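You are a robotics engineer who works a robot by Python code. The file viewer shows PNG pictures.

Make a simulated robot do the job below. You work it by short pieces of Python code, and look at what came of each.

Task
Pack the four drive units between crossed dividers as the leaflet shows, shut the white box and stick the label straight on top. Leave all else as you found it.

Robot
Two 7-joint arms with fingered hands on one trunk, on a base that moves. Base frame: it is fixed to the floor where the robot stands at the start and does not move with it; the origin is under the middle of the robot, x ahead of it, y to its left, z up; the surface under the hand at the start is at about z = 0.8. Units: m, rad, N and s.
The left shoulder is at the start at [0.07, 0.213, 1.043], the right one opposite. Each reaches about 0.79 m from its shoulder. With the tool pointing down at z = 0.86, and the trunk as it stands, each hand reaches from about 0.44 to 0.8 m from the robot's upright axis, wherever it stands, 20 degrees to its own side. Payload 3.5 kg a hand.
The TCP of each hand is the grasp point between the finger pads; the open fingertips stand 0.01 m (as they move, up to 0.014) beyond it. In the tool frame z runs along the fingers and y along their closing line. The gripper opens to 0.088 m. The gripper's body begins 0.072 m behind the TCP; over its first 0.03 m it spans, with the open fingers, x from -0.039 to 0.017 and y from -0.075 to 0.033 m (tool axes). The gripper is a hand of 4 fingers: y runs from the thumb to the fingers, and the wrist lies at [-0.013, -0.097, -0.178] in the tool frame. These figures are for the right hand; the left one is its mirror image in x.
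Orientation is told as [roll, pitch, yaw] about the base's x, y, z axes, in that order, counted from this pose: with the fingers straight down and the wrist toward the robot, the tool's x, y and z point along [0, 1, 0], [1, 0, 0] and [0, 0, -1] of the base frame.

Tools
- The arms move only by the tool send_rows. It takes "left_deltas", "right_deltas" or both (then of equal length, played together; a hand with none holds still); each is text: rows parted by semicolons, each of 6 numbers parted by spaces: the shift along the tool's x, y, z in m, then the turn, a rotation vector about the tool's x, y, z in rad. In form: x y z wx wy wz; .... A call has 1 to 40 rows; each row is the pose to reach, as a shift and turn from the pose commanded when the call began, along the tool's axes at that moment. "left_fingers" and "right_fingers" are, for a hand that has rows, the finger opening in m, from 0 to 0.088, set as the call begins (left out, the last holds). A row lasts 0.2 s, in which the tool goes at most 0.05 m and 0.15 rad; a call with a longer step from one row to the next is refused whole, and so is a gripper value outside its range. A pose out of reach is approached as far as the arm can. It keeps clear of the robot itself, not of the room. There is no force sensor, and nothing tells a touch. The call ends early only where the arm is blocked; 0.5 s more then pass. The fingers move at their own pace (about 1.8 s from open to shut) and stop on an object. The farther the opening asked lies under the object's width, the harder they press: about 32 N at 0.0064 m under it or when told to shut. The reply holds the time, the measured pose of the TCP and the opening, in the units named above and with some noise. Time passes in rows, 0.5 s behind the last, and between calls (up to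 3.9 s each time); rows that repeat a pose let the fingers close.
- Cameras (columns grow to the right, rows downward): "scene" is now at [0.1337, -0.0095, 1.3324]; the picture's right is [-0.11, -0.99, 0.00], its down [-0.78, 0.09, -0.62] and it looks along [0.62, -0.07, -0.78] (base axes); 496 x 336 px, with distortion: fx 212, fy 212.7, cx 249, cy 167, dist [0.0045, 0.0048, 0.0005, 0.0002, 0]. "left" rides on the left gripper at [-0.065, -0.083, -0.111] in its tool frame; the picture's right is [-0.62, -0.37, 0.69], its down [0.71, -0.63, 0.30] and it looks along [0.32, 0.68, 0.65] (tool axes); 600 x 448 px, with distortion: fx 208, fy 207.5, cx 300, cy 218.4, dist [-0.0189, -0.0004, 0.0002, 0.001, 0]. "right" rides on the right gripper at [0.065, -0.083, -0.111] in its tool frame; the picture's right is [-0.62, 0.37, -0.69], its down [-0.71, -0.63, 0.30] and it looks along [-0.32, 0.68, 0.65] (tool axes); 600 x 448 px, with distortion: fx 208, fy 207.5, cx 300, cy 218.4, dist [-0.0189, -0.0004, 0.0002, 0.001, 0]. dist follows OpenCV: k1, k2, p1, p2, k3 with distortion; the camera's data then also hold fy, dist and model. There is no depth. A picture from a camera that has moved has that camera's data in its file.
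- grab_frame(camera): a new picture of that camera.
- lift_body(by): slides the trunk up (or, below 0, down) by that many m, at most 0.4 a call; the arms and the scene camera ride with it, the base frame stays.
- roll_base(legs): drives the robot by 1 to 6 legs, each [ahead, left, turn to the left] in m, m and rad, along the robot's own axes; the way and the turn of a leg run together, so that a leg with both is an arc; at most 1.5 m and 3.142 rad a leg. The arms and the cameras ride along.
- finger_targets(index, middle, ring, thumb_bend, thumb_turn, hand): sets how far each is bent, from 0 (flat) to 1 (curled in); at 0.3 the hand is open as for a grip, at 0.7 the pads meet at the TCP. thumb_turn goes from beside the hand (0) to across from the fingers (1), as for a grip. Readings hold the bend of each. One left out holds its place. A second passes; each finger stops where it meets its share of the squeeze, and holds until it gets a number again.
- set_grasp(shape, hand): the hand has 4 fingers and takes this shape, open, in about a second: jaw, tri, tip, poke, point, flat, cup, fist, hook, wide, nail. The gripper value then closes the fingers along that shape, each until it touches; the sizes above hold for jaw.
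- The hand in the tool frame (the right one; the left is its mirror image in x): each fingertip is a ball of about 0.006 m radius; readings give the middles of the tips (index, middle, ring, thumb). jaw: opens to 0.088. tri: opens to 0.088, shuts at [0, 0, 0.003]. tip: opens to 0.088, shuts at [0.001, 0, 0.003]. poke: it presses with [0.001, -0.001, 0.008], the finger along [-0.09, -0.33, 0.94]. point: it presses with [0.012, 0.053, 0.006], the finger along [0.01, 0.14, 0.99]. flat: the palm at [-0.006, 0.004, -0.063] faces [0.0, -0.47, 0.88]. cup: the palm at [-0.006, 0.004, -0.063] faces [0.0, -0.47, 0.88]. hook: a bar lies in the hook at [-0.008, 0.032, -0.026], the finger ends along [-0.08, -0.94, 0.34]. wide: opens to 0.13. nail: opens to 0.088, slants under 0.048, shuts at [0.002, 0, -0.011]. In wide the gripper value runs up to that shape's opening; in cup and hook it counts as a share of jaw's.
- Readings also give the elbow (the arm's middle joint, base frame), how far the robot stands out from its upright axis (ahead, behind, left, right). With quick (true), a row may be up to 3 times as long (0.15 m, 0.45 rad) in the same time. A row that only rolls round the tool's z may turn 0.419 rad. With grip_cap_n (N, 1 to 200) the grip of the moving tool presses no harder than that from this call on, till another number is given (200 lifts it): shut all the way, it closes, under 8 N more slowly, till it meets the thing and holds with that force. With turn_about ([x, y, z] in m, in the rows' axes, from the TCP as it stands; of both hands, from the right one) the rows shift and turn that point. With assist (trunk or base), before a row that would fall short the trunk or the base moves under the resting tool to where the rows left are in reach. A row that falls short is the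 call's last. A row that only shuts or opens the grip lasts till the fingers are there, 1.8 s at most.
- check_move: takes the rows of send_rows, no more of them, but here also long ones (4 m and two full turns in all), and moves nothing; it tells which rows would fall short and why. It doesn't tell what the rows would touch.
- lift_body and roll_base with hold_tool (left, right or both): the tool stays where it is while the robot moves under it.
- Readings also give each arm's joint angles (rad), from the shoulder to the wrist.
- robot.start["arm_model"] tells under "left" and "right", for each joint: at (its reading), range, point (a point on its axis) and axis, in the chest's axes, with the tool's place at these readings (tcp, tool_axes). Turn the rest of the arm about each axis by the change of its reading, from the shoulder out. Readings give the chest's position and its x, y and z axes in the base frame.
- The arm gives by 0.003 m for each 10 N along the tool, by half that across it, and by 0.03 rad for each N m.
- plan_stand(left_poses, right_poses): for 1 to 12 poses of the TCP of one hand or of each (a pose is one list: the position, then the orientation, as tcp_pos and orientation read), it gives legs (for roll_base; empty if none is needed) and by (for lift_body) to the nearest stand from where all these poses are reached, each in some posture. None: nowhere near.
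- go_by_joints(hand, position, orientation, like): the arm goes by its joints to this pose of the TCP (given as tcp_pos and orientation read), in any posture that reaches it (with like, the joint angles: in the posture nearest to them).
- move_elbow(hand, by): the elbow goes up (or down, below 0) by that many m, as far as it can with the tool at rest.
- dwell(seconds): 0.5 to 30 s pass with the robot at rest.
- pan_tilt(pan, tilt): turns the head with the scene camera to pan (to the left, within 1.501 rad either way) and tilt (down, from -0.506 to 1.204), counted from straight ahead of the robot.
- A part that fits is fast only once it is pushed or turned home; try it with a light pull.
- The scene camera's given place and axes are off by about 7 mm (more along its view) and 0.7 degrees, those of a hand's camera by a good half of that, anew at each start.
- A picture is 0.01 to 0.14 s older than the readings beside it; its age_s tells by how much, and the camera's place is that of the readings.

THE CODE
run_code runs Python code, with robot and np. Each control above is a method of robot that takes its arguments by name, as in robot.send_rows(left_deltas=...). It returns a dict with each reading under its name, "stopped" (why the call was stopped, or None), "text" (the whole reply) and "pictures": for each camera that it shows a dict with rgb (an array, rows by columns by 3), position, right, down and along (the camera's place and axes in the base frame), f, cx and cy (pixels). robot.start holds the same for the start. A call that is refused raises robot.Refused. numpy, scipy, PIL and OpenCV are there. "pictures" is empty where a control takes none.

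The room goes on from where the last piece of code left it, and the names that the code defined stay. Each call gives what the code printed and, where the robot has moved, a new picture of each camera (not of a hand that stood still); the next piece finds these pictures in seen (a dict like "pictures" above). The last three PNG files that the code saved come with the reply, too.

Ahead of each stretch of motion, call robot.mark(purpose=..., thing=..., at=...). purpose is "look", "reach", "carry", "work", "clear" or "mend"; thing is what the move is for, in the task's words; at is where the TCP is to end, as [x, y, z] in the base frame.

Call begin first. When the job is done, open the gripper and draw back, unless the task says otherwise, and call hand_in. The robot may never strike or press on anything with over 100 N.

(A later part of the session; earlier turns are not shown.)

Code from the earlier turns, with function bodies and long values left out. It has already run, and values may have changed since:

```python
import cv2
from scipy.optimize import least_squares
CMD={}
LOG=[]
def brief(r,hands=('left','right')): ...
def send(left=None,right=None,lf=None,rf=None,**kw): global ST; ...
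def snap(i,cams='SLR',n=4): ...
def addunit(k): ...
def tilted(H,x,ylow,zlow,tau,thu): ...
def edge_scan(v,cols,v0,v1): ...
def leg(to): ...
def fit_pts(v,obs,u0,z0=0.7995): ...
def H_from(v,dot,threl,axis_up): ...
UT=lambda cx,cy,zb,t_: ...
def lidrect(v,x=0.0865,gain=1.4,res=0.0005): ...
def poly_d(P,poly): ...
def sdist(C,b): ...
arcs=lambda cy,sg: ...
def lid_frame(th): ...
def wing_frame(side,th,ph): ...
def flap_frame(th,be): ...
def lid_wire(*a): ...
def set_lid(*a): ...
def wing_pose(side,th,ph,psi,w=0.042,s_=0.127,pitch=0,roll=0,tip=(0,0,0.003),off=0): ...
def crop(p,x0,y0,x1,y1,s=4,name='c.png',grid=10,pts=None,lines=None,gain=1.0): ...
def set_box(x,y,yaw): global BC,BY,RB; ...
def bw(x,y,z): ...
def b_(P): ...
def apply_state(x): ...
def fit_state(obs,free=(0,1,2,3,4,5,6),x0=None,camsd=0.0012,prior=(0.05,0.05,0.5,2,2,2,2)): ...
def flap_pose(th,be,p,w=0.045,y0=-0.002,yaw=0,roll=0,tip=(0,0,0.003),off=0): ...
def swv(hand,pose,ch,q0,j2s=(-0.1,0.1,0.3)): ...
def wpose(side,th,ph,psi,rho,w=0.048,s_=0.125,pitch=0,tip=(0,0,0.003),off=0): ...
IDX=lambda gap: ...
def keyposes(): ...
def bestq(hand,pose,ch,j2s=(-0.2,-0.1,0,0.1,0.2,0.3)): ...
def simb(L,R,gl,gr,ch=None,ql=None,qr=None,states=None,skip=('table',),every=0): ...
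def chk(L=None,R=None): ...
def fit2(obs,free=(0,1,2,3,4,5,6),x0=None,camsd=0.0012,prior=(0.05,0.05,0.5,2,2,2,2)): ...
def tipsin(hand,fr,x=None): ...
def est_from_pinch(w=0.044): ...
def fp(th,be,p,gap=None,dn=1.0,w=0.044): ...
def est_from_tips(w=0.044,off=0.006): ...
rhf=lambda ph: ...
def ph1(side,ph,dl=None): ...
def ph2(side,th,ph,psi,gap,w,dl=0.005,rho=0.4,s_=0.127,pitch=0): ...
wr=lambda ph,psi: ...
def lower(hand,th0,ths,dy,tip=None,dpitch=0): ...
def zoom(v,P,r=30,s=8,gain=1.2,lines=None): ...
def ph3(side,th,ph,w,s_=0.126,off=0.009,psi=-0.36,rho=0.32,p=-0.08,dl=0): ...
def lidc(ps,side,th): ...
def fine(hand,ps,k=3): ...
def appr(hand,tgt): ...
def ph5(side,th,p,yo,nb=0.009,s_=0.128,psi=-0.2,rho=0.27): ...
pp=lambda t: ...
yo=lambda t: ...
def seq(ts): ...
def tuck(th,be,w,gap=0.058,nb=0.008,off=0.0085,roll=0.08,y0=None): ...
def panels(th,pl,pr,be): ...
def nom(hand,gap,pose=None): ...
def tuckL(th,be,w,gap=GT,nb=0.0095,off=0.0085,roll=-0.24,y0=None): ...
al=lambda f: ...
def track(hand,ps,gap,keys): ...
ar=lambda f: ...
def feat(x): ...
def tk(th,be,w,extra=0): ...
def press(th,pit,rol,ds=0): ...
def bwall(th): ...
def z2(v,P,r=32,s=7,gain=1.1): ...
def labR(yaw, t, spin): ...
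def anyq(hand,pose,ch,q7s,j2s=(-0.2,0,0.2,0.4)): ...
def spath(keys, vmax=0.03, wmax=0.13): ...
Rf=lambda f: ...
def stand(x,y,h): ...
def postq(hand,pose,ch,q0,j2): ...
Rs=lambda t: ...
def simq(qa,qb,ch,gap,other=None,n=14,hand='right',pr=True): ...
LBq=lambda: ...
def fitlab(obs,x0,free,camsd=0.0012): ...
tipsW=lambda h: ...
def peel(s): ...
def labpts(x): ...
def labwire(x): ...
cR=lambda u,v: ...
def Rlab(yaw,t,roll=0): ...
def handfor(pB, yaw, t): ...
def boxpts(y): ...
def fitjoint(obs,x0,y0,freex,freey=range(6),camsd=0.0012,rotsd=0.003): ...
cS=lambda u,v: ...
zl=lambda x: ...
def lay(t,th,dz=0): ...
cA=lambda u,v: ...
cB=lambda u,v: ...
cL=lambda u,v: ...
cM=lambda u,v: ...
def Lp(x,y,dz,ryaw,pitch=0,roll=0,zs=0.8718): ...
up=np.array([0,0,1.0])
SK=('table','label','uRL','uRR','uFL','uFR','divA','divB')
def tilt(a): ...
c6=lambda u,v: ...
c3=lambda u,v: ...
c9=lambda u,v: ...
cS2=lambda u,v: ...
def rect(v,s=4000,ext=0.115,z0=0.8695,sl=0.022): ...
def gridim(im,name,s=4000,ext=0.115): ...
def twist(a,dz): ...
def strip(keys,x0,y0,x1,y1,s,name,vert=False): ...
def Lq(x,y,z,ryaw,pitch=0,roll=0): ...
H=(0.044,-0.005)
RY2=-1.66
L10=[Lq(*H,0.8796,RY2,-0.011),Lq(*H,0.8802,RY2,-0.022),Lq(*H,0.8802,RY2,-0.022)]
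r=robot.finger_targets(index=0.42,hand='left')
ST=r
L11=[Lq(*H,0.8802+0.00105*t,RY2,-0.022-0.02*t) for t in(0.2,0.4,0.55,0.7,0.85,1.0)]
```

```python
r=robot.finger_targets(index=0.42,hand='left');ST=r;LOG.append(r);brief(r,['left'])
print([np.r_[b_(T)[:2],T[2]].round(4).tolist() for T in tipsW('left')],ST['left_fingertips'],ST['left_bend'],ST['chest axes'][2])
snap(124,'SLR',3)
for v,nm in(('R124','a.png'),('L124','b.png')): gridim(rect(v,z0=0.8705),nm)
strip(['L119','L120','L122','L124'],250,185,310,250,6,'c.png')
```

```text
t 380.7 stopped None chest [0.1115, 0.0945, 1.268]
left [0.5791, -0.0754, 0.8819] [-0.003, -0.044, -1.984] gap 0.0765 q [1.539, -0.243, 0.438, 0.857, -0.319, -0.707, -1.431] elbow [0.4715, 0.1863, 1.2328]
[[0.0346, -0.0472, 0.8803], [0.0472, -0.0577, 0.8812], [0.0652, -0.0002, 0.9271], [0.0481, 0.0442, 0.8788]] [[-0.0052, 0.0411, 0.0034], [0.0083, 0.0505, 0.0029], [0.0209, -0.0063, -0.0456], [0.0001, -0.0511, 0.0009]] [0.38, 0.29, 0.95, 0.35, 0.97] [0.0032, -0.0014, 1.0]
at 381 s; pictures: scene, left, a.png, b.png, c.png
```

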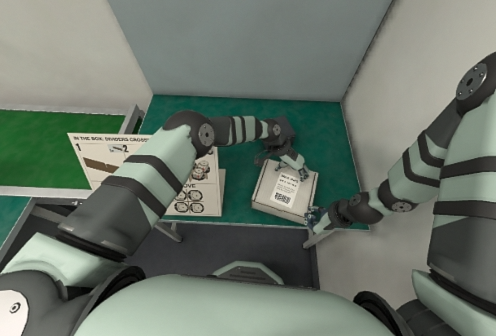

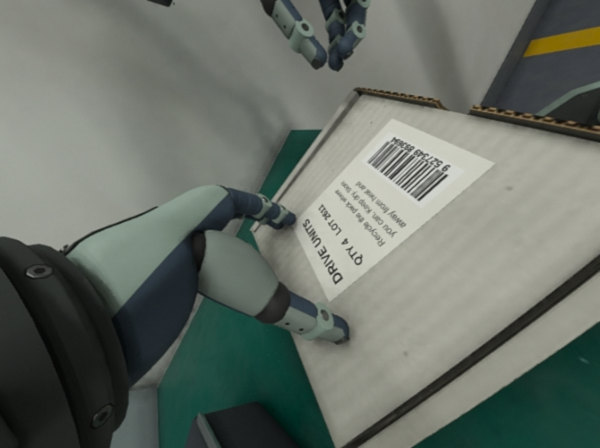

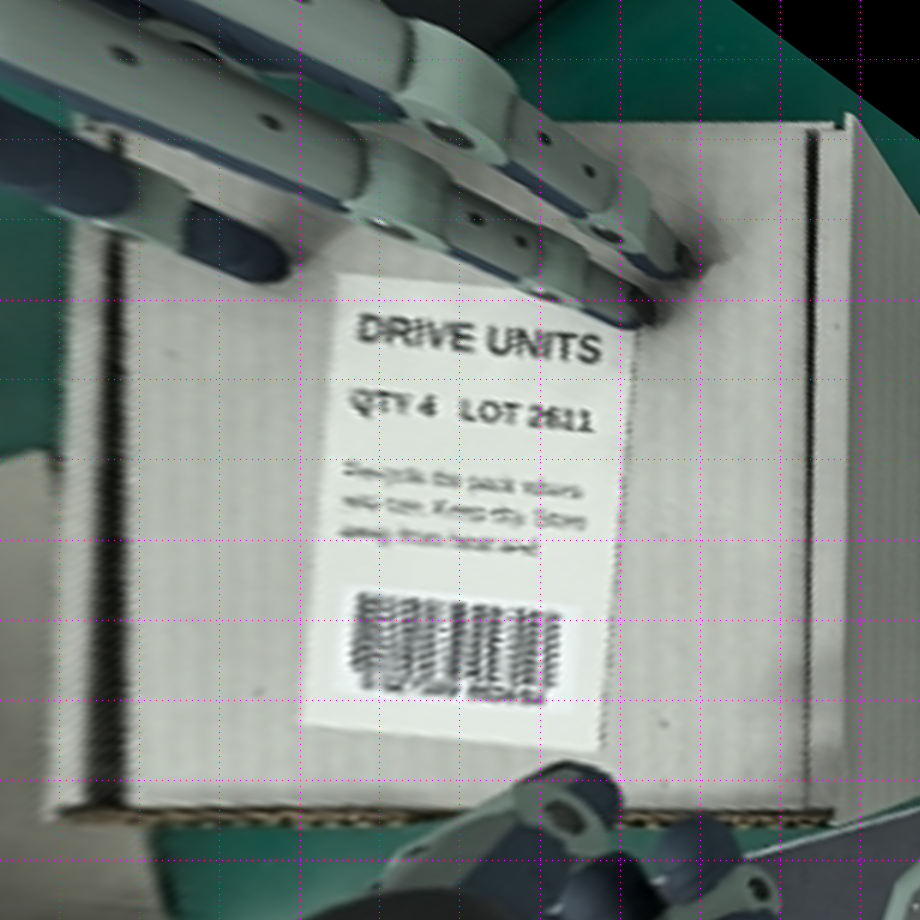

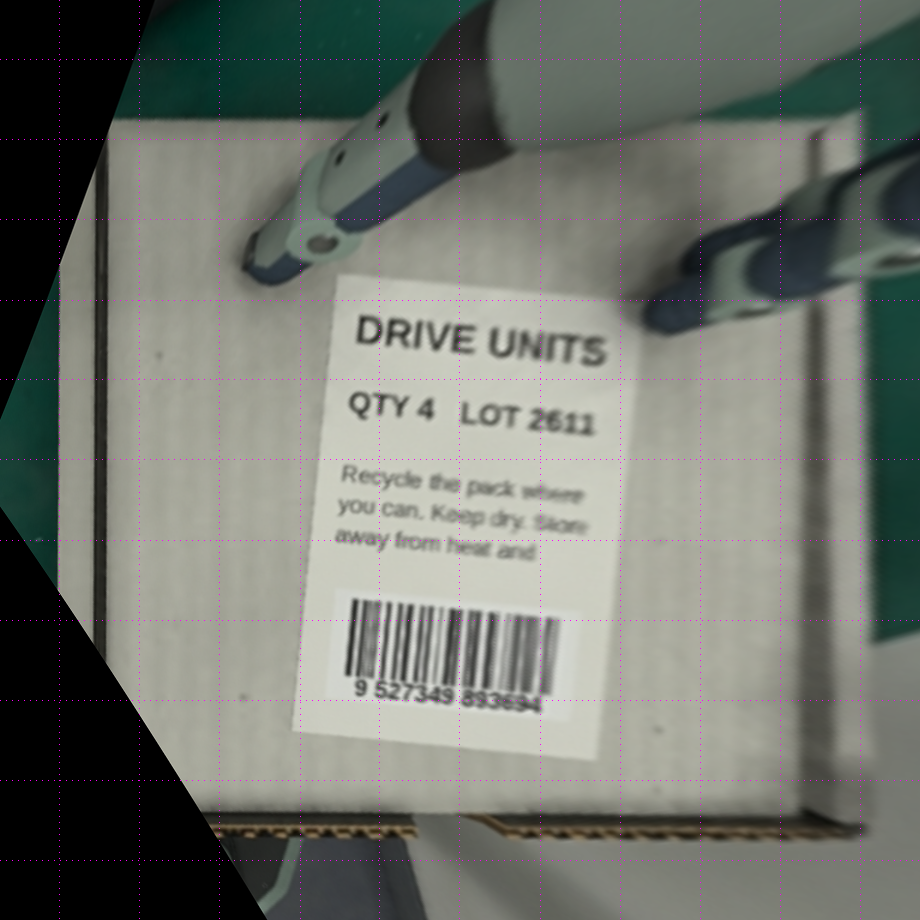

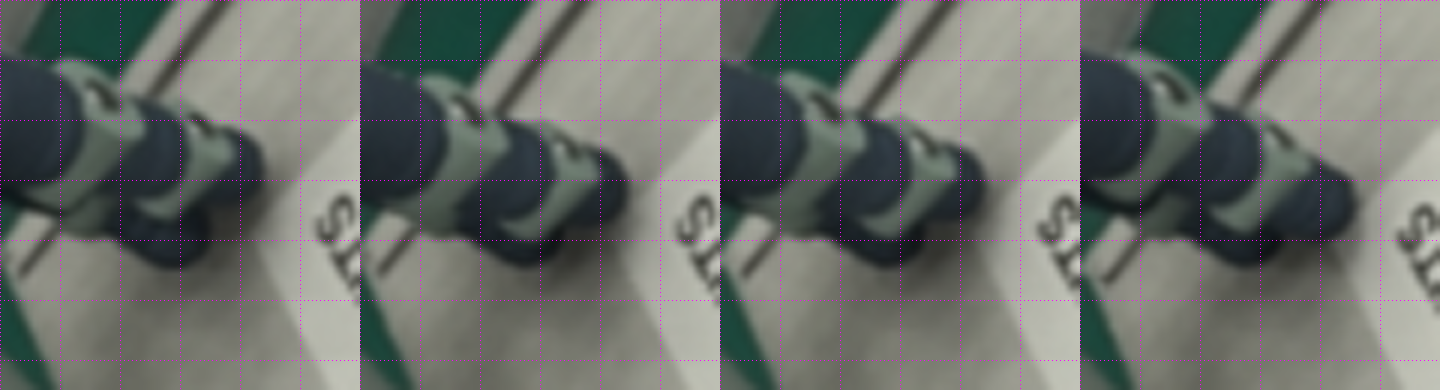

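```python
pc,Rc=CMD['left'];d=-Rc[:,1].copy();d[2]=0
L12=[(pc+d*s+up*0.0003,Rc) for s in(0.002,0.005,0.008,0.0095,0.0095)]
send(L12,None,lf=0.07)
print([np.r_[b_(T)[:2],T[2]].round(4).tolist() for T in tipsW('left')],ST['left_fingertips'],ST['left_bend'],ST['chest axes'][2],ST['left_shape'])
snap(125,'SLR',3)
for v,nm in(('R125','a.png'),('L125','b.png')): gridim(rect(v,z0=0.8705),nm)
```

```text
t 382.2 stopped None chest [0.112, 0.0944, 1.2696]
left [0.5831, -0.0655, 0.8826] [-0.003, -0.036, -1.985] gap 0.073 q [1.553, -0.227, 0.428, 0.876, -0.328, -0.707, -1.436] elbow [0.4766, 0.1945, 1.2374]
 err left [-0.0008 -0.0001  0.0011] [ 0.007  0.    -0.001]
[[0.0332, -0.0364, 0.8805], [0.0471, -0.0371, 0.8805], [0.0661, 0.0102, 0.9299], [0.0481, 0.0483, 0.879]] [[-0.0072, 0.0412, 0.0036], [0.0067, 0.0406, 0.0035], [0.0212, -0.0064, -0.0476], [0.0, -0.0445, 0.002]] [0.38, 0.38, 0.95, 0.37, 0.98] [0.0029, -0.0017, 1.0] tri
at 382 s; pictures: scene, left, a.png, b.png
```

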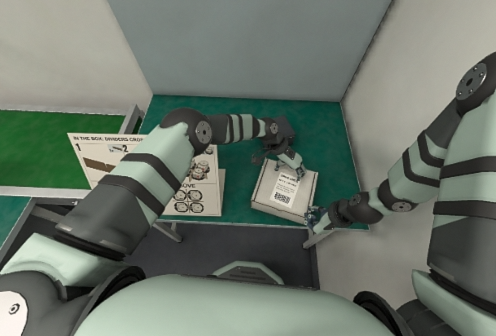

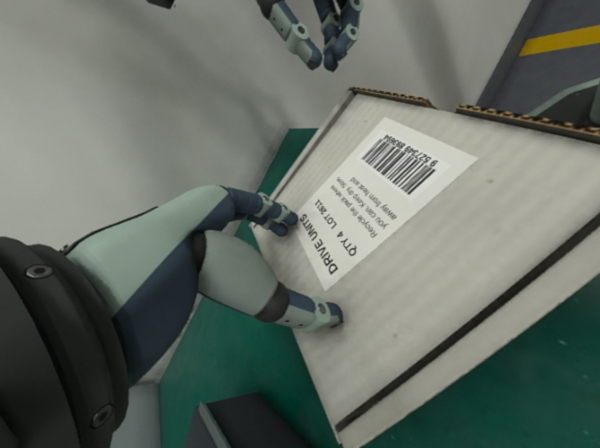

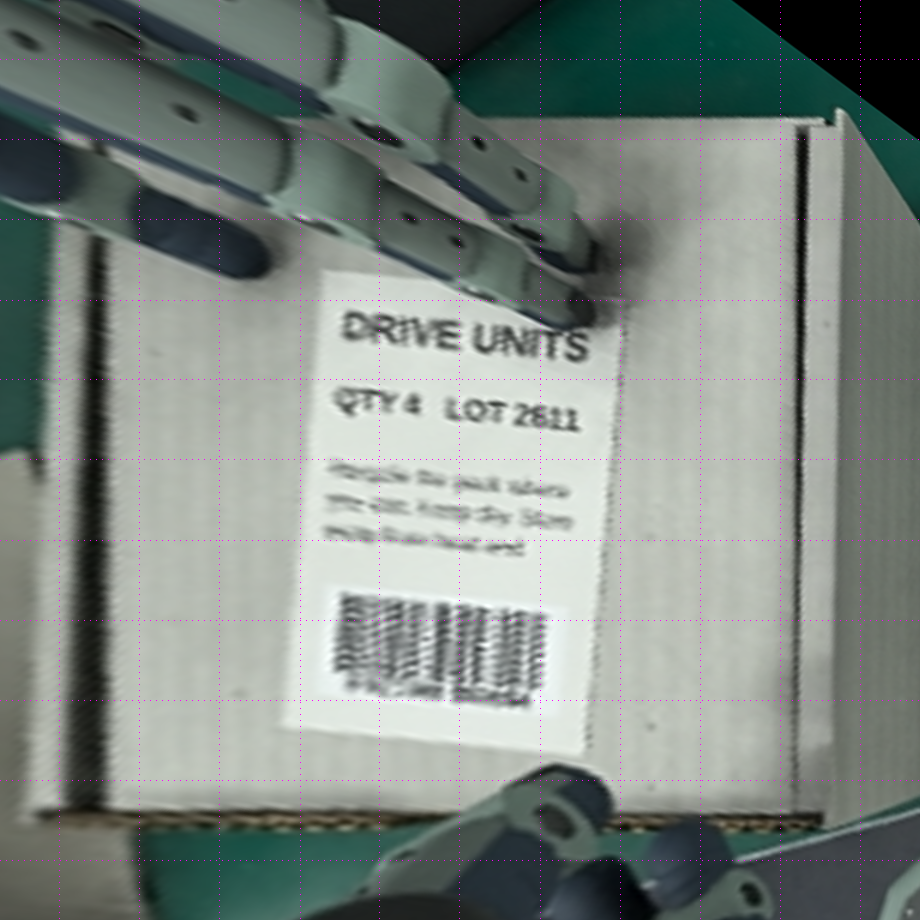

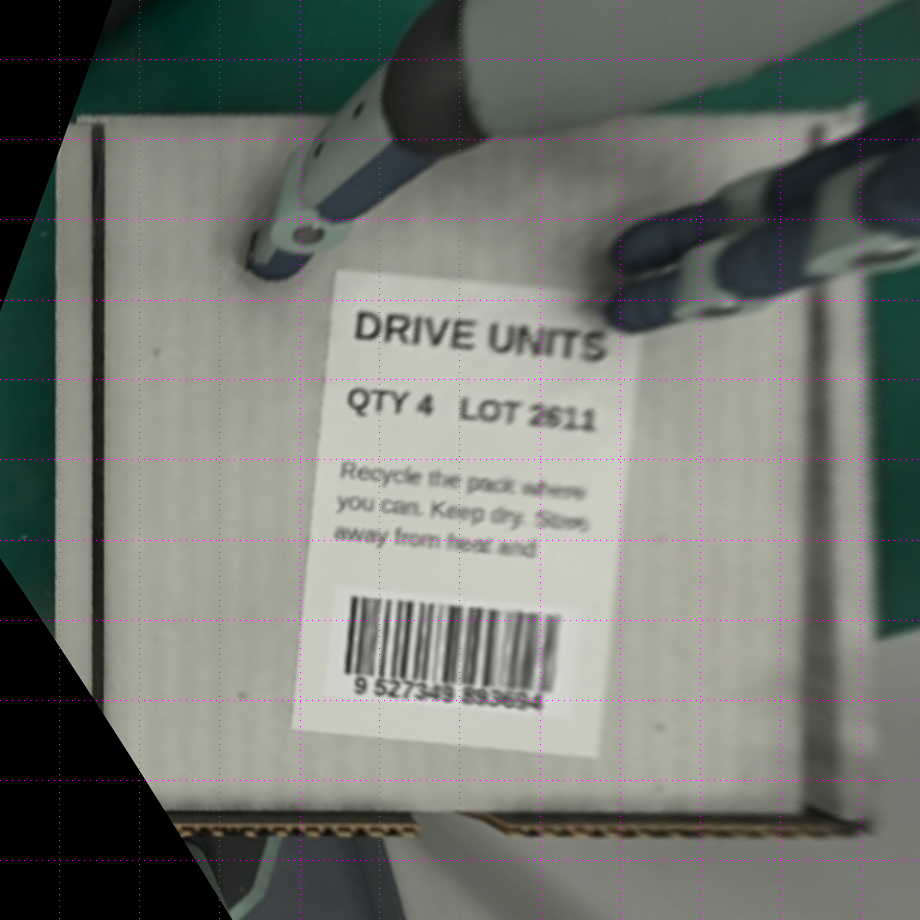

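```python
pc,Rc=CMD['left'];H2=(0.025,-0.006)
La_=[(pc+up*0.004,Rc),Lq(0.037,0.0,0.888,RY2,-0.03),Lq(0.028,-0.005,0.888,RY2,-0.018),Lq(*H2,0.888,RY2,-0.015),Lq(*H2,0.887,RY2,-0.015),Lq(*H2,0.886,RY2,-0.015),Lq(*H2,0.883,RY2,-0.015),Lq(*H2,0.880,RY2,-0.015)]
La_+=[Lq(H2[0],H2[1]+0.003*t,0.8795,RY2+0.13*t,-0.015) for t in(0.1,0.35,0.6,0.85,1.0)]
if chk(La_,None).startswith('every'):
    robot.mark(purpose='mend',thing='label',at=[float(v) for v in La_[-1][0]])
    send(La_,None,lf=0.046)
    print([np.r_[b_(T)[:2],T[2]].round(4).tolist() for T in tipsW('left')],ST['left_fingertips'],ST['left_bend'],ST['chest axes'][2],ST['left_shape'])
    snap(126,'SLR',3)
    for v,nm in(('R126','a.png'),('L126','b.png')): gridim(rect(v,z0=0.8705),nm)
```

```text
every row is in reach
left fingertips at the last pose, as now bent (base frame): [[0.545, -0.103, 0.876], [0.558, -0.107, 0.876], [0.585, -0.065, 0.926], [0.575, -0.023, 0.877]]
t 385.3 stopped None chest [0.1115, 0.0955, 1.2703]
left [0.5626, -0.0671, 0.8823] [0.004, -0.014, -1.858] gap 0.047 q [1.653, -0.206, 0.475, 1.131, -0.227, -0.471, -1.407] elbow [0.4788, 0.1992, 1.2651]
 err left [-0.0001 -0.001   0.0028] [-0.    -0.004 -0.003]
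[[0.0189, -0.0341, 0.879], [0.0336, -0.0339, 0.8794], [0.0458, 0.0024, 0.9282], [0.0247, 0.0243, 0.8799]] [[-0.0074, 0.0298, 0.0037], [0.0073, 0.0302, 0.0034], [0.021, -0.005, -0.0459], [0.0006, -0.0283, 0.002]] [0.48, 0.48, 0.95, 0.49, 1.0] [0.0029, -0.0013, 1.0] tri
at 385 s; pictures: scene, left, a.png, b.png
```

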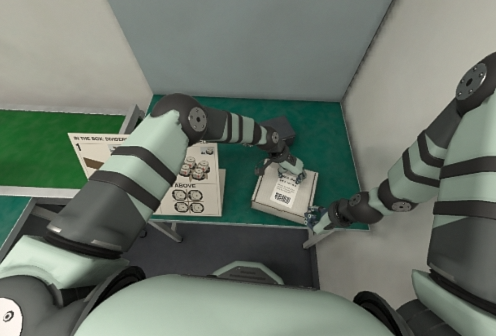

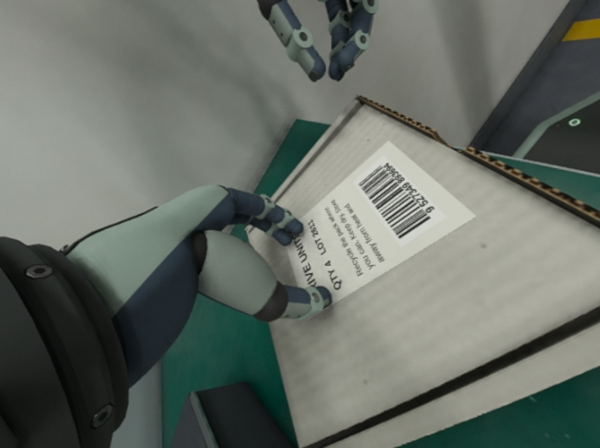

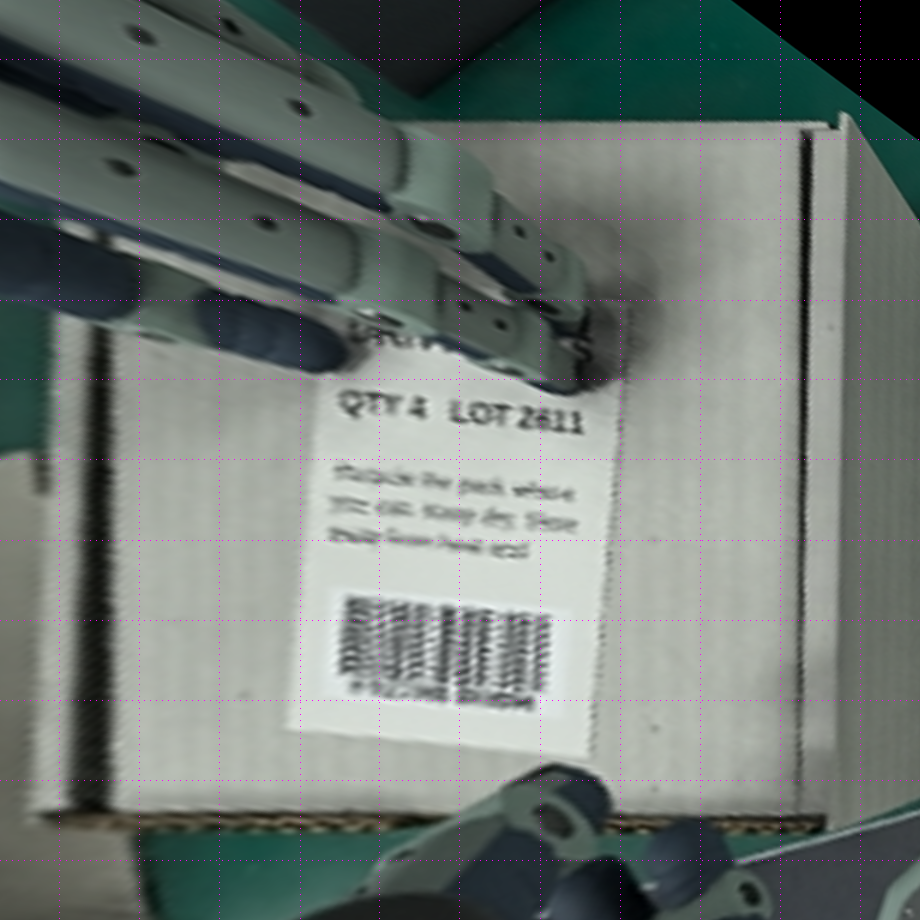

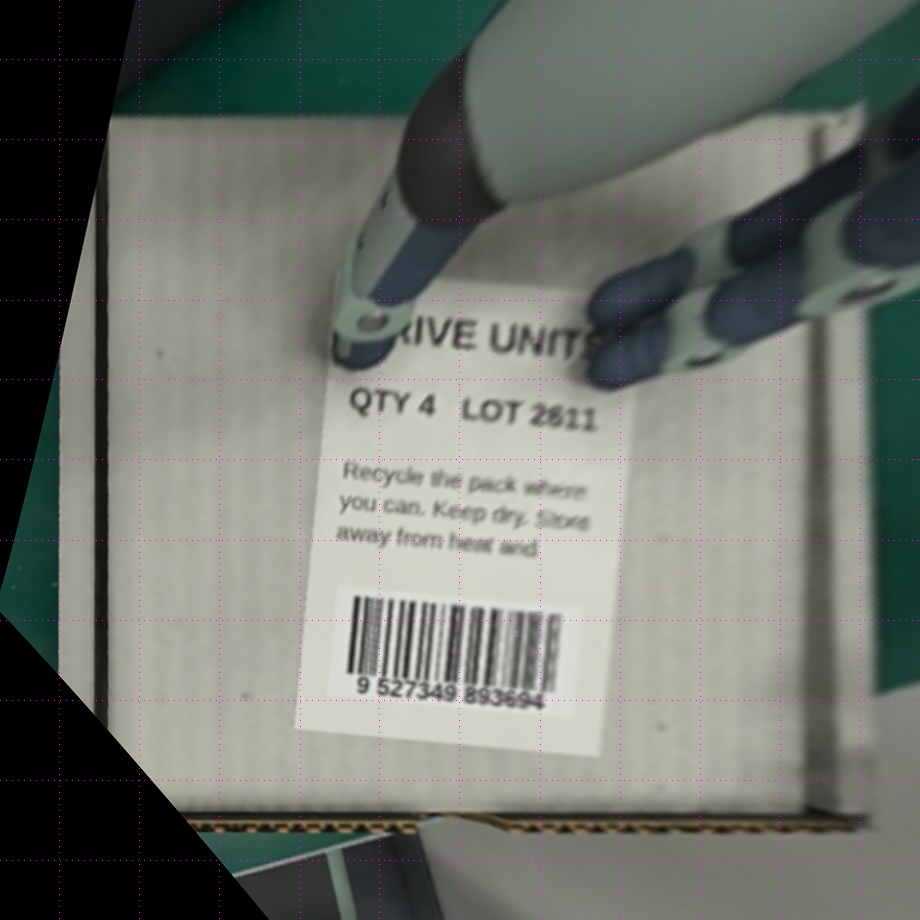

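```python
def gray(v): return cv2.GaussianBlur(cv2.cvtColor(rect(v,z0=0.8705),cv2.COLOR_RGB2GRAY).astype(np.float32),(0,0),2)
def hp(g): return (g-cv2.GaussianBlur(g,(0,0),15))/ (cv2.GaussianBlur(g,(0,0),15)+20)
def align(ref,img,mask,W0,mode):
    ys,xs=np.nonzero(mask);sel=np.arange(0,len(xs),3);xs=xs[sel].astype(np.float32);ys=ys[sel].astype(np.float32);r0=ref[ys.astype(int),xs.astype(int)]
    from scipy.ndimage import map_coordinates as mc
    cx,cy=xs.mean(),ys.mean()
    def warp(p,x,y):
        a=p[2]/300;u=x+p[0]-a*(y-cy);v=y+p[1]+a*(x-cx)
        if mode=='aff': u=u+(p[3]*(x-cx)+p[5]*(y-cy))/300;v=v+(p[4]*(y-cy)+p[5]*(x-cx))/300
        return W0(u,v) if W0 else (u,v)
    def f(p):
        u,v=warp(p,xs,ys);return mc(img,[v,u],order=1,mode='nearest')-r0
    s=least_squares(f,np.zeros(6 if mode=='aff' else 3),diff_step=None,x_scale=1.0,method='trf',jac=lambda p:np.array([(f(p+e*0.3)-f(p-e*0.3))/0.6 for e in np.eye(len(p))]).T)
    return s.x,(lambda x,y:warp(s.x,x,y)),np.sqrt(np.mean(s.fun**2))
mb=np.zeros((920,920),bool);mb[400:830,75:135]=1;mb[105:140,600:850]=1;mb[140:700,785:830]=1;mb[790:835,75:330]=1;mb[670:720,220:270]=1;mb[700:750,630:690]=1
ml=np.zeros((920,920),bool);ml[440:720,325:580]=1;ml[385:440,335:590]=1
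ref=hp(gray('R116'))
for i in range(117,127):
    g=hp(gray('R%d'%i));pb,Wb,e1=align(ref,g,mb,None,'aff');pl,_,e2=align(ref,g,ml,Wb,'rig')
    print(i,'box px',pb.round(1),'label mm',(pl[:2]/4).round(2),'deg',np.degrees(pl[2]/300).round(2),round(e1,3),round(e2,3))
```

```text
117 box px [-0.   0.1 -0.2  0.1 -0.2 -0.1] label mm [0.01 0.06] deg 0.05 0.036 0.022
118 box px [ 2.3 -0.6  0.5 -0.8 -0.   0.2] label mm [-0.05 -0.04] deg -0.04 0.035 0.016
119 box px [-5.1  3.   0.8  1.9  1.6 -0. ] label mm [-0.03 -0.06] deg 0.01 0.031 0.018
120 box px [-5.5  3.3  0.6  1.9  1.6 -0.2] label mm [-0.01 -0.06] deg 0.05 0.035 0.021
121 box px [-6.1  3.2  1.1  1.9  2.4  0.2] label mm [-0.04  0.03] deg -0.03 0.036 0.019
122 box px [-5.5  3.1  1.   2.   2.1  0.1] label mm [-0.03 -0.07] deg -0.0 0.035 0.023
123 box px [ 4.7  2.3  0.4 -1.2 -0.7  0.4] label mm [-0.02  0.01] deg -0.04 0.035 0.015
124 box px [ 5.9  2.4  0.2 -1.3 -1.1  0.2] label mm [0.01 0.02] deg -0.02 0.034 0.016
125 box px [-9.   2.7  0.9  2.1  2.6  0. ] label mm [-0.07 -0.25] deg 0.04 0.036 0.03
126 box px [-4.6  5.2  1.1  1.7  1.8  0.1] label mm [ 0.03 -0.19] deg 0.1 0.032 0.05
at 385 s; pictures: none, as the robot has not moved
```

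```python
pc,Rc=CMD['left'];RY3=RY2+0.13;zc=lambda x:0.8826+0.025*(x-0.025)
D=lambda x,y,dz:Lq(x,y,zc(x)+dz,RY3,-0.015,0.025)
M=(-0.013,-0.001)
Lb=[(pc+up*0.008,Rc),D(0.018,-0.003,0.010),D(-0.004,-0.002,0.010),D(*M,0.007),D(*M,0.002),D(*M,-0.003),D(*M,-0.0042),D(*M,-0.0042)]
pm,Rm_=Lb[-1];SHF=np.array([0.022,0.004,0])
Lb+=[(pm+SHF*t,Rm_) for t in(0.15,0.4,0.65,0.88,1.0)]
simb(Lb,[CMD['right']],0.046,0.007,skip=SK)
if chk(Lb,None).startswith('every'):
    robot.mark(purpose='work',thing='label',at=[float(v) for v in Lb[-1][0]])
    send(Lb,None)
    print([np.r_[b_(T)[:2],T[2]].round(4).tolist() for T in tipsW('left')],ST['left_fingertips'],ST['chest axes'][2])
    snap(127,'SLR',3)
    for v,nm in(('R127','a.png'),('L127','b.png'),('S127','c.png')): gridim(rect(v,z0=0.8712),nm)
```

```text
left {'lid': (-0.0056, 21, 12), 'wingL': (0.0372, 23, 12), 'bleft': (0.0411, 23, 12), 'bback': (0.0464, 7, 0), 'wingR': (0.047, 2, 6)} margin 0.20
right {'bfront': (0.03, 0, 0), 'bright': (0.0301, 0, 12), 'lid': (0.0301, 0, 12), 'flap': (0.033, 0, 12), 'wingR': (0.0347, 0, 12)} margin 0.19
hands (0.06, (3, 21), 3) elbow y -0.207 [ 1.65 -0.11  0.58  1.26 -0.1  -0.39 -1.57] [ 2.08  0.17 -0.16  2.32 -0.47  0.18  2.59]
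every row is in reach
left fingertips at the last pose, as now bent (base frame): [[0.535, -0.074, 0.874], [0.548, -0.079, 0.875], [0.57, -0.047, 0.924], [0.558, -0.02, 0.875]]
t 388.4 stopped None chest [0.1114, 0.0961, 1.2698]
left [0.5478, -0.05, 0.8817] [0.023, -0.013, -1.855] gap 0.0457 q [1.705, -0.175, 0.445, 1.281, -0.257, -0.367, -1.431] elbow [0.4826, 0.2059, 1.282]
 err left [-0.0016 -0.0019  0.0042] [ 0.002  0.001 -0.001]
[[0.0009, -0.0219, 0.8791], [0.0136, -0.0213, 0.8798], [0.0254, 0.0139, 0.928], [0.0043, 0.0355, 0.878]] [[-0.0061, 0.0292, 0.0028], [0.0067, 0.0291, 0.0024], [0.021, -0.005, -0.0459], [-0.0003, -0.0281, 0.0033]] [0.0017, -0.0012, 1.0]
at 388 s; pictures: scene, left, a.png, b.png, c.png
```

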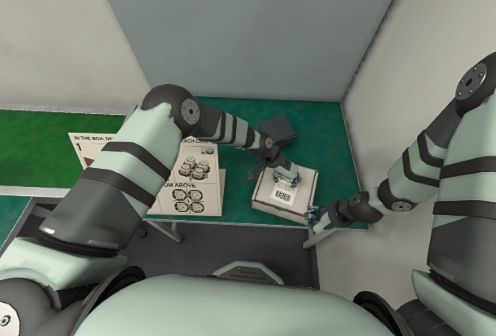

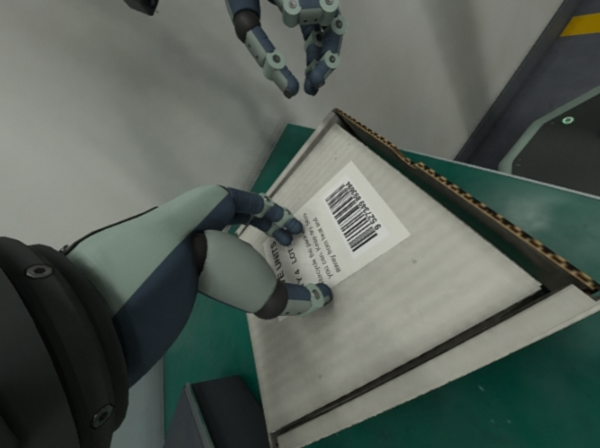

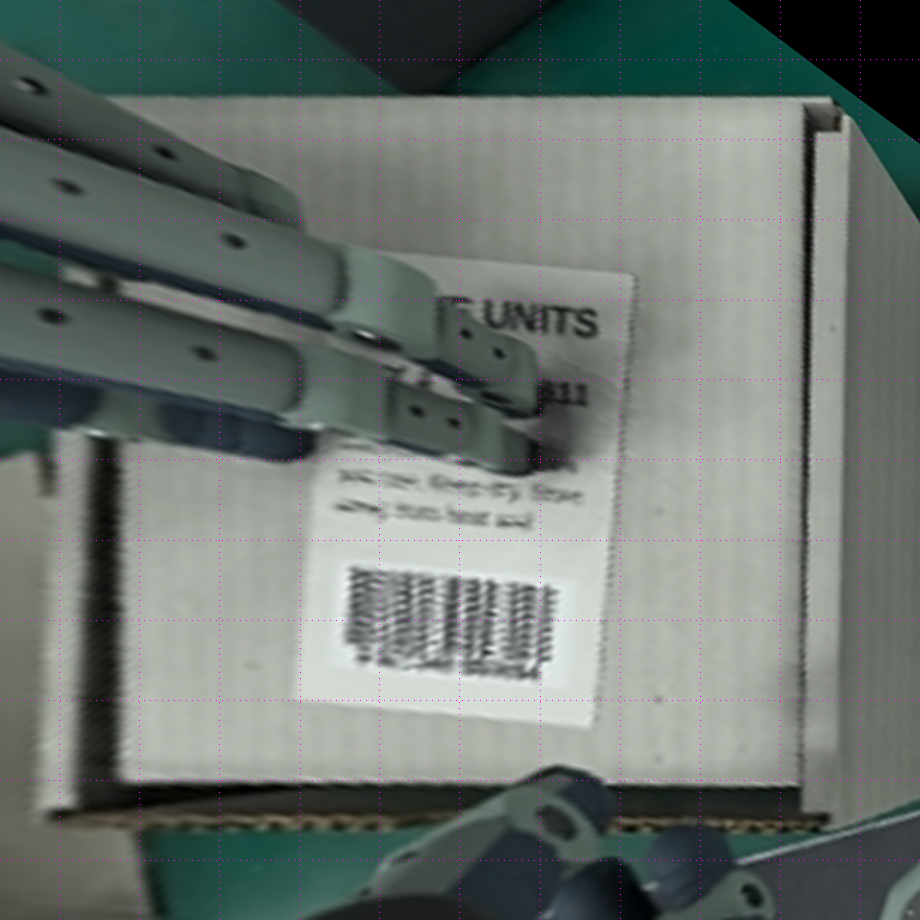

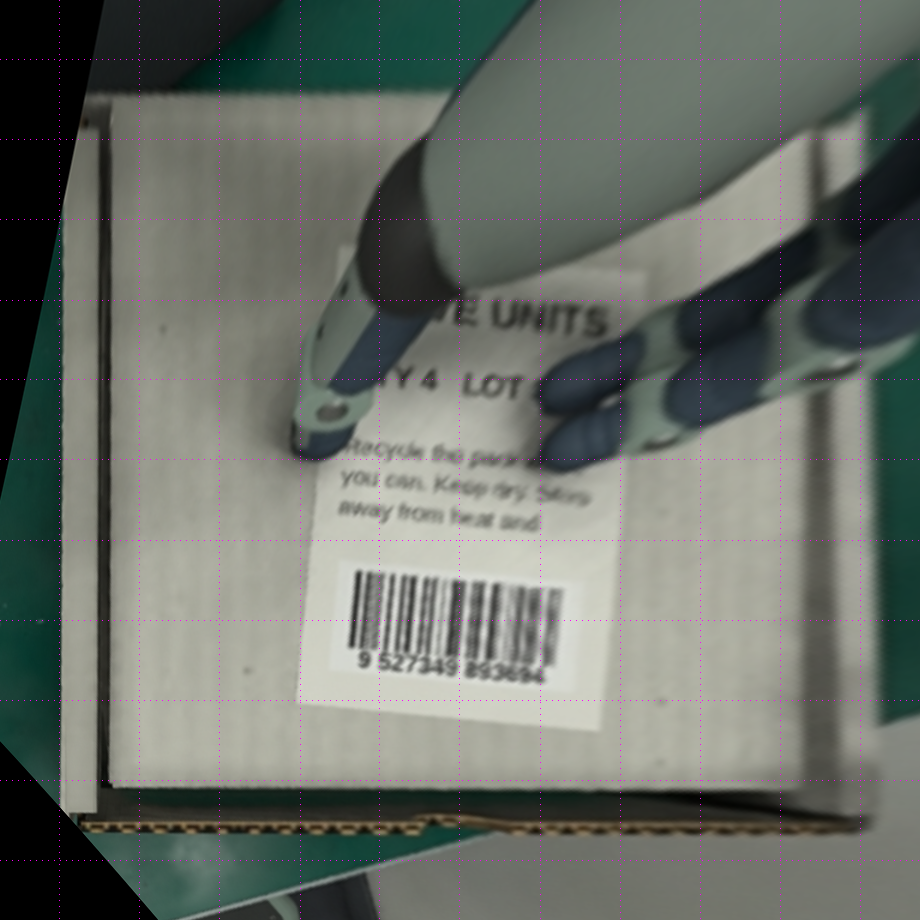

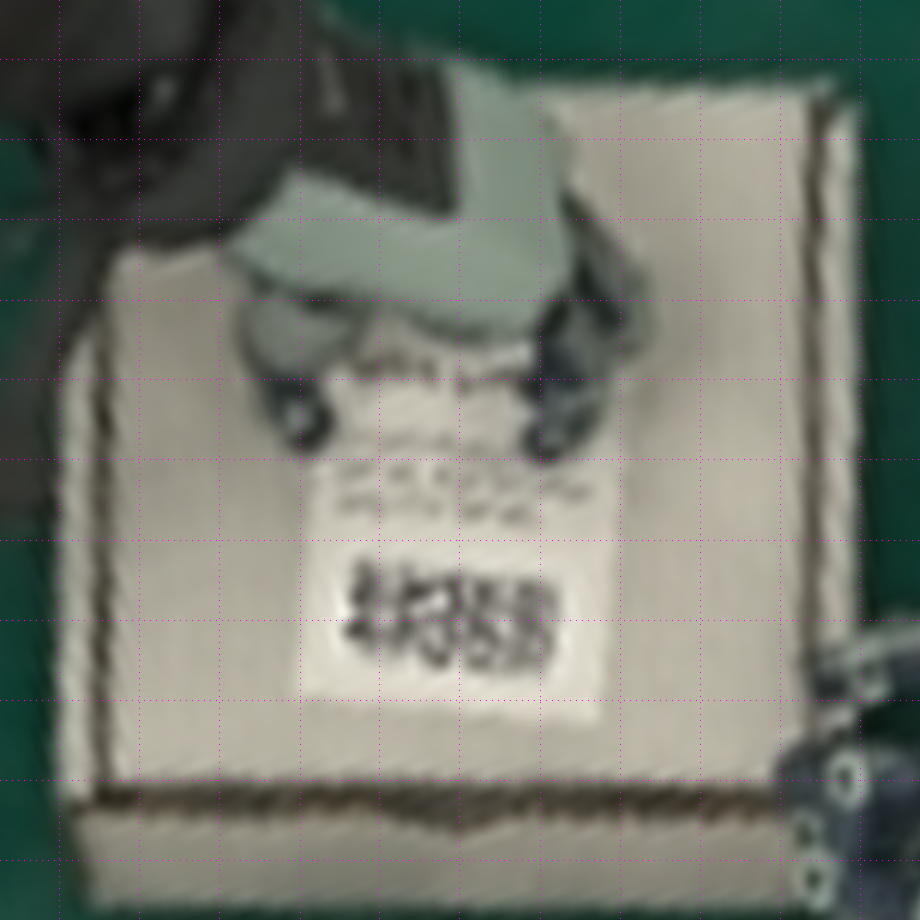

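```python
pc,Rc=CMD['left'];print(b_(pc))
tgtp=D(-0.009,0.001,-0.0042)[0]
Lc=[(pc+(tgtp-pc)*t,Rc) for t in(0.15,0.4,0.65,0.88,1.0)]
robot.mark(purpose='mend',thing='white box',at=[float(v) for v in Lc[-1][0]])
send(Lc,None)
print([np.r_[b_(T)[:2],T[2]].round(4).tolist() for T in tipsW('left')],ST['left_fingertips'],ST['chest axes'][2])
snap(128,'SLR',3)
for v,nm in(('R128','a.png'),('L128','b.png'),('S128','c.png')): gridim(rect(v,z0=0.8712),nm)
```

```text
[0.0066 0.0098 0.0805]
t 389.9 stopped None chest [0.1127, 0.0956, 1.269]
left [0.5358, -0.051, 0.881] [0.028, -0.014, -1.853] gap 0.0436 q [1.73, -0.182, 0.449, 1.356, -0.255, -0.3, -1.435] elbow [0.4796, 0.2049, 1.2892]
 err left [0.004  0.0005 0.0034] [ 0.    -0.003  0.002]
[[-0.0113, -0.0235, 0.8782], [0.004, -0.023, 0.8781], [0.0138, 0.0105, 0.9278], [-0.0079, 0.0321, 0.8781]] [[-0.0071, 0.0259, 0.003], [0.0082, 0.0261, 0.0035], [0.0208, -0.0063, -0.0463], [-0.0014, -0.0295, 0.0024]] [0.0029, -0.0009, 1.0]
at 390 s; pictures: scene, left, a.png, b.png, c.png
```

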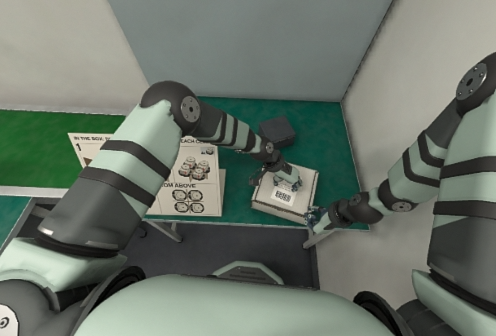

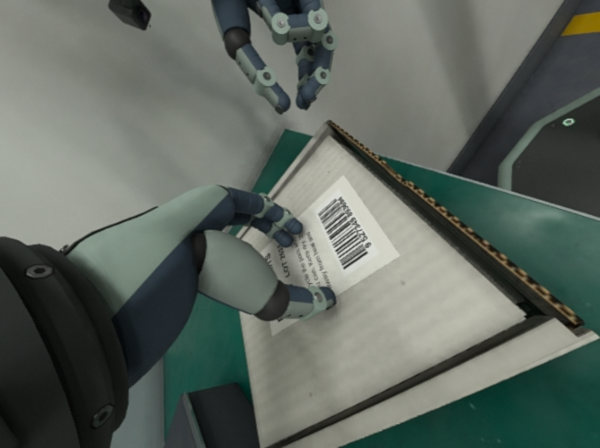

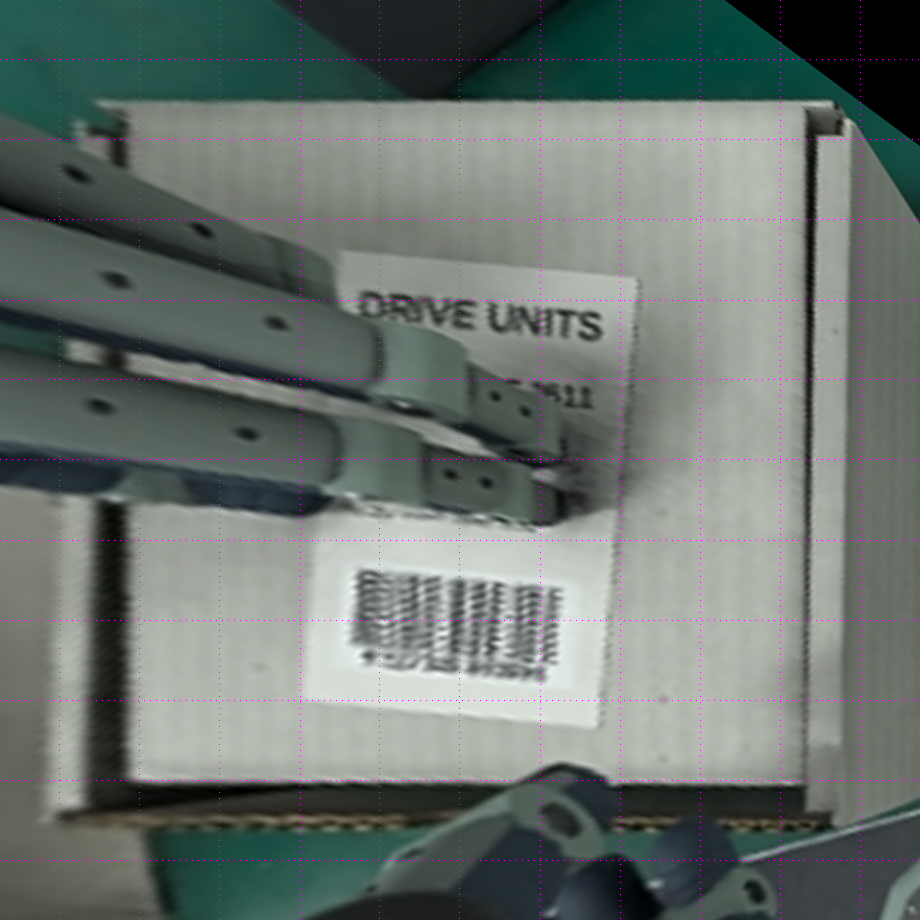

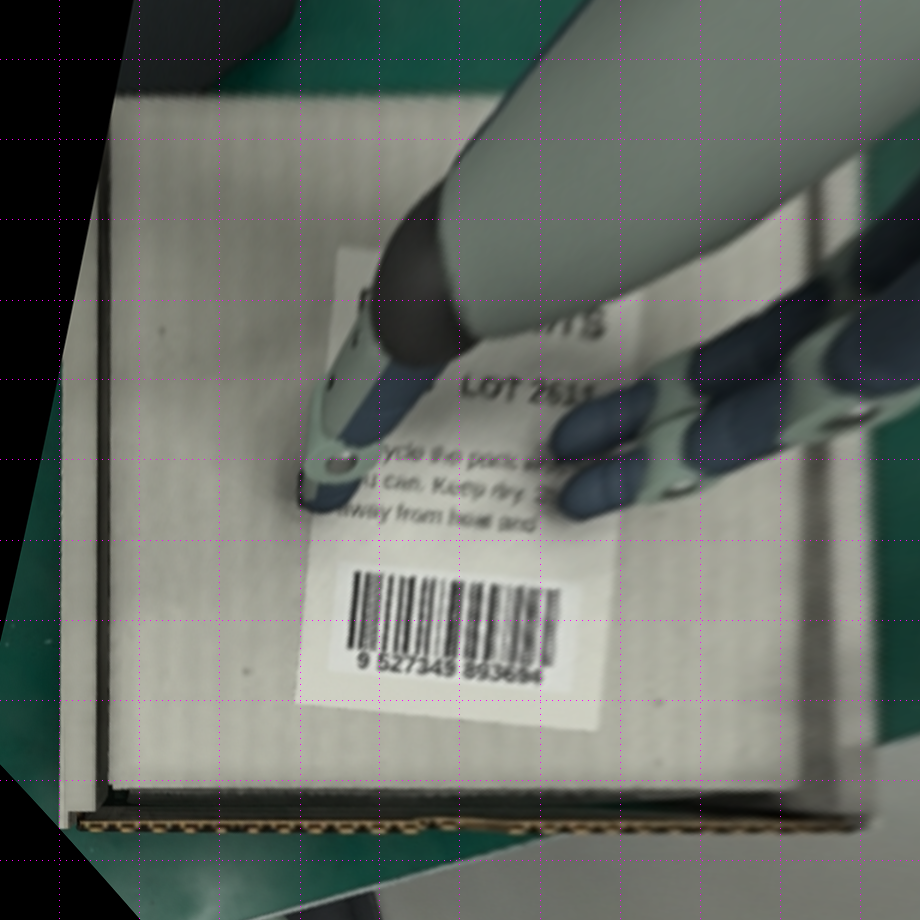

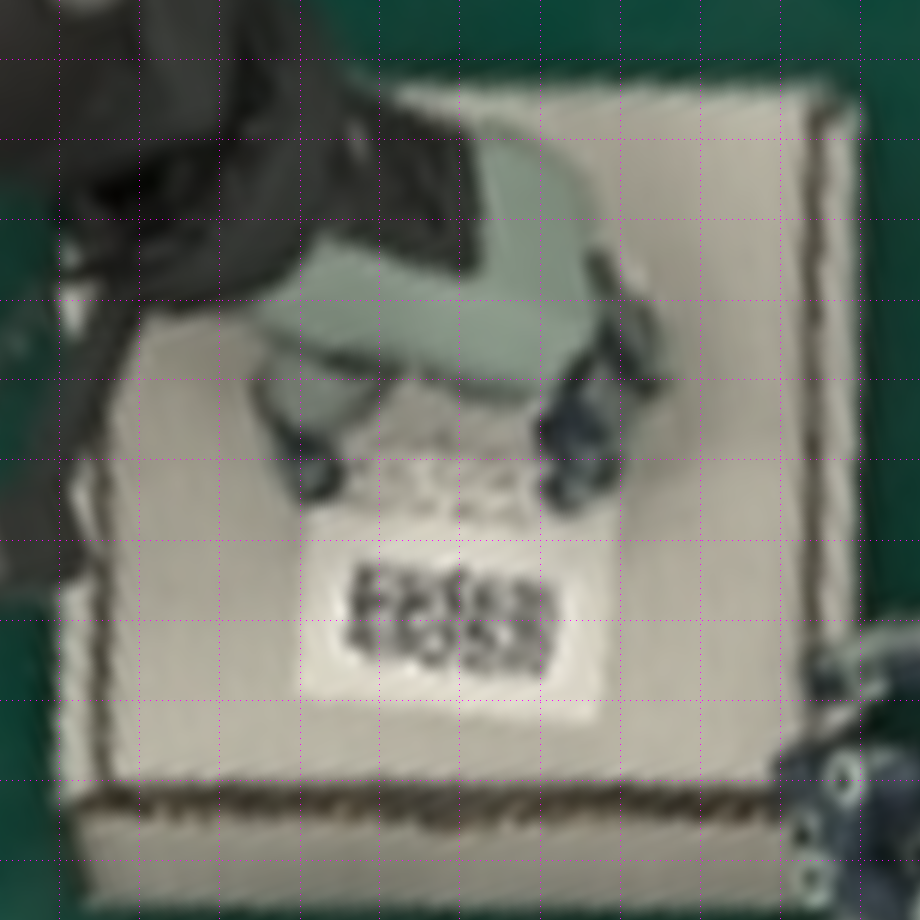

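```python
pc,Rc=CMD['left']
Ld=[D(x,y,dz) for x,y,dz in((-0.013,0.0005,-0.0042),(-0.021,0,-0.0042),(-0.030,-0.0005,-0.0044),(-0.039,-0.001,-0.0046),(-0.046,-0.001,-0.0048),(-0.050,-0.001,-0.005),(-0.050,-0.001,-0.005))]
Le=[D(-0.049,-0.001,0.002),D(-0.046,0.0,0.014),D(-0.042,0.002,0.022)]
simb(Ld+Le,[CMD['right']],0.046,0.007,skip=SK)
if chk(Ld+Le,None).startswith('every'):
    robot.mark(purpose='work',thing='label',at=[float(v) for v in Ld[-1][0]])
    send(Ld,None)
    print([np.r_[b_(T)[:2],T[2]].round(4).tolist() for T in tipsW('left')],ST['chest axes'][2])
    snap(129,'SLR',3)
    for v,nm in(('R129','a.png'),('L129','b.png')): gridim(rect(v,z0=0.8712),nm)
```

```text
left {'lid': (-0.0057, 21, 5), 'flap': (0.0235, 0, 5), 'bfront': (0.0256, 0, 5), 'wingL': (0.0459, 23, 0), 'wingR': (0.0468, 2, 6)} margin 0.22
right {'bfront': (0.03, 0, 0), 'bright': (0.0301, 0, 9), 'lid': (0.0301, 0, 9), 'flap': (0.033, 0, 9), 'wingR': (0.0347, 0, 9)} margin 0.19
hands (0.036, (3, 21), 7) elbow y -0.207 [ 1.79 -0.08  0.58  1.57 -0.12 -0.21 -1.52] [ 2.09  0.17 -0.16  2.33 -0.47  0.18  2.59]
every row is in reach
left fingertips at the last pose, as now bent (base frame): [[0.487, -0.063, 0.9], [0.501, -0.067, 0.9], [0.522, -0.039, 0.95], [0.508, -0.011, 0.899]]
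t 391.8 stopped None chest [0.1127, 0.0956, 1.269]
left [0.4946, -0.0403, 0.879] [0.027, -0.017, -1.853] gap 0.0475 q [1.782, -0.176, 0.445, 1.55, -0.262, -0.155, -1.454] elbow [0.4779, 0.2067, 1.3039]
 err left [0.0023 0.     0.0033] [-0.002 -0.001  0.002]
[[-0.0536, -0.0298, 0.8761], [-0.0397, -0.0295, 0.8772], [-0.0289, 0.0073, 0.9254], [-0.0488, 0.0316, 0.8765]] [0.0029, -0.0009, 1.0]
at 392 s; pictures: scene, left, a.png, b.png
```

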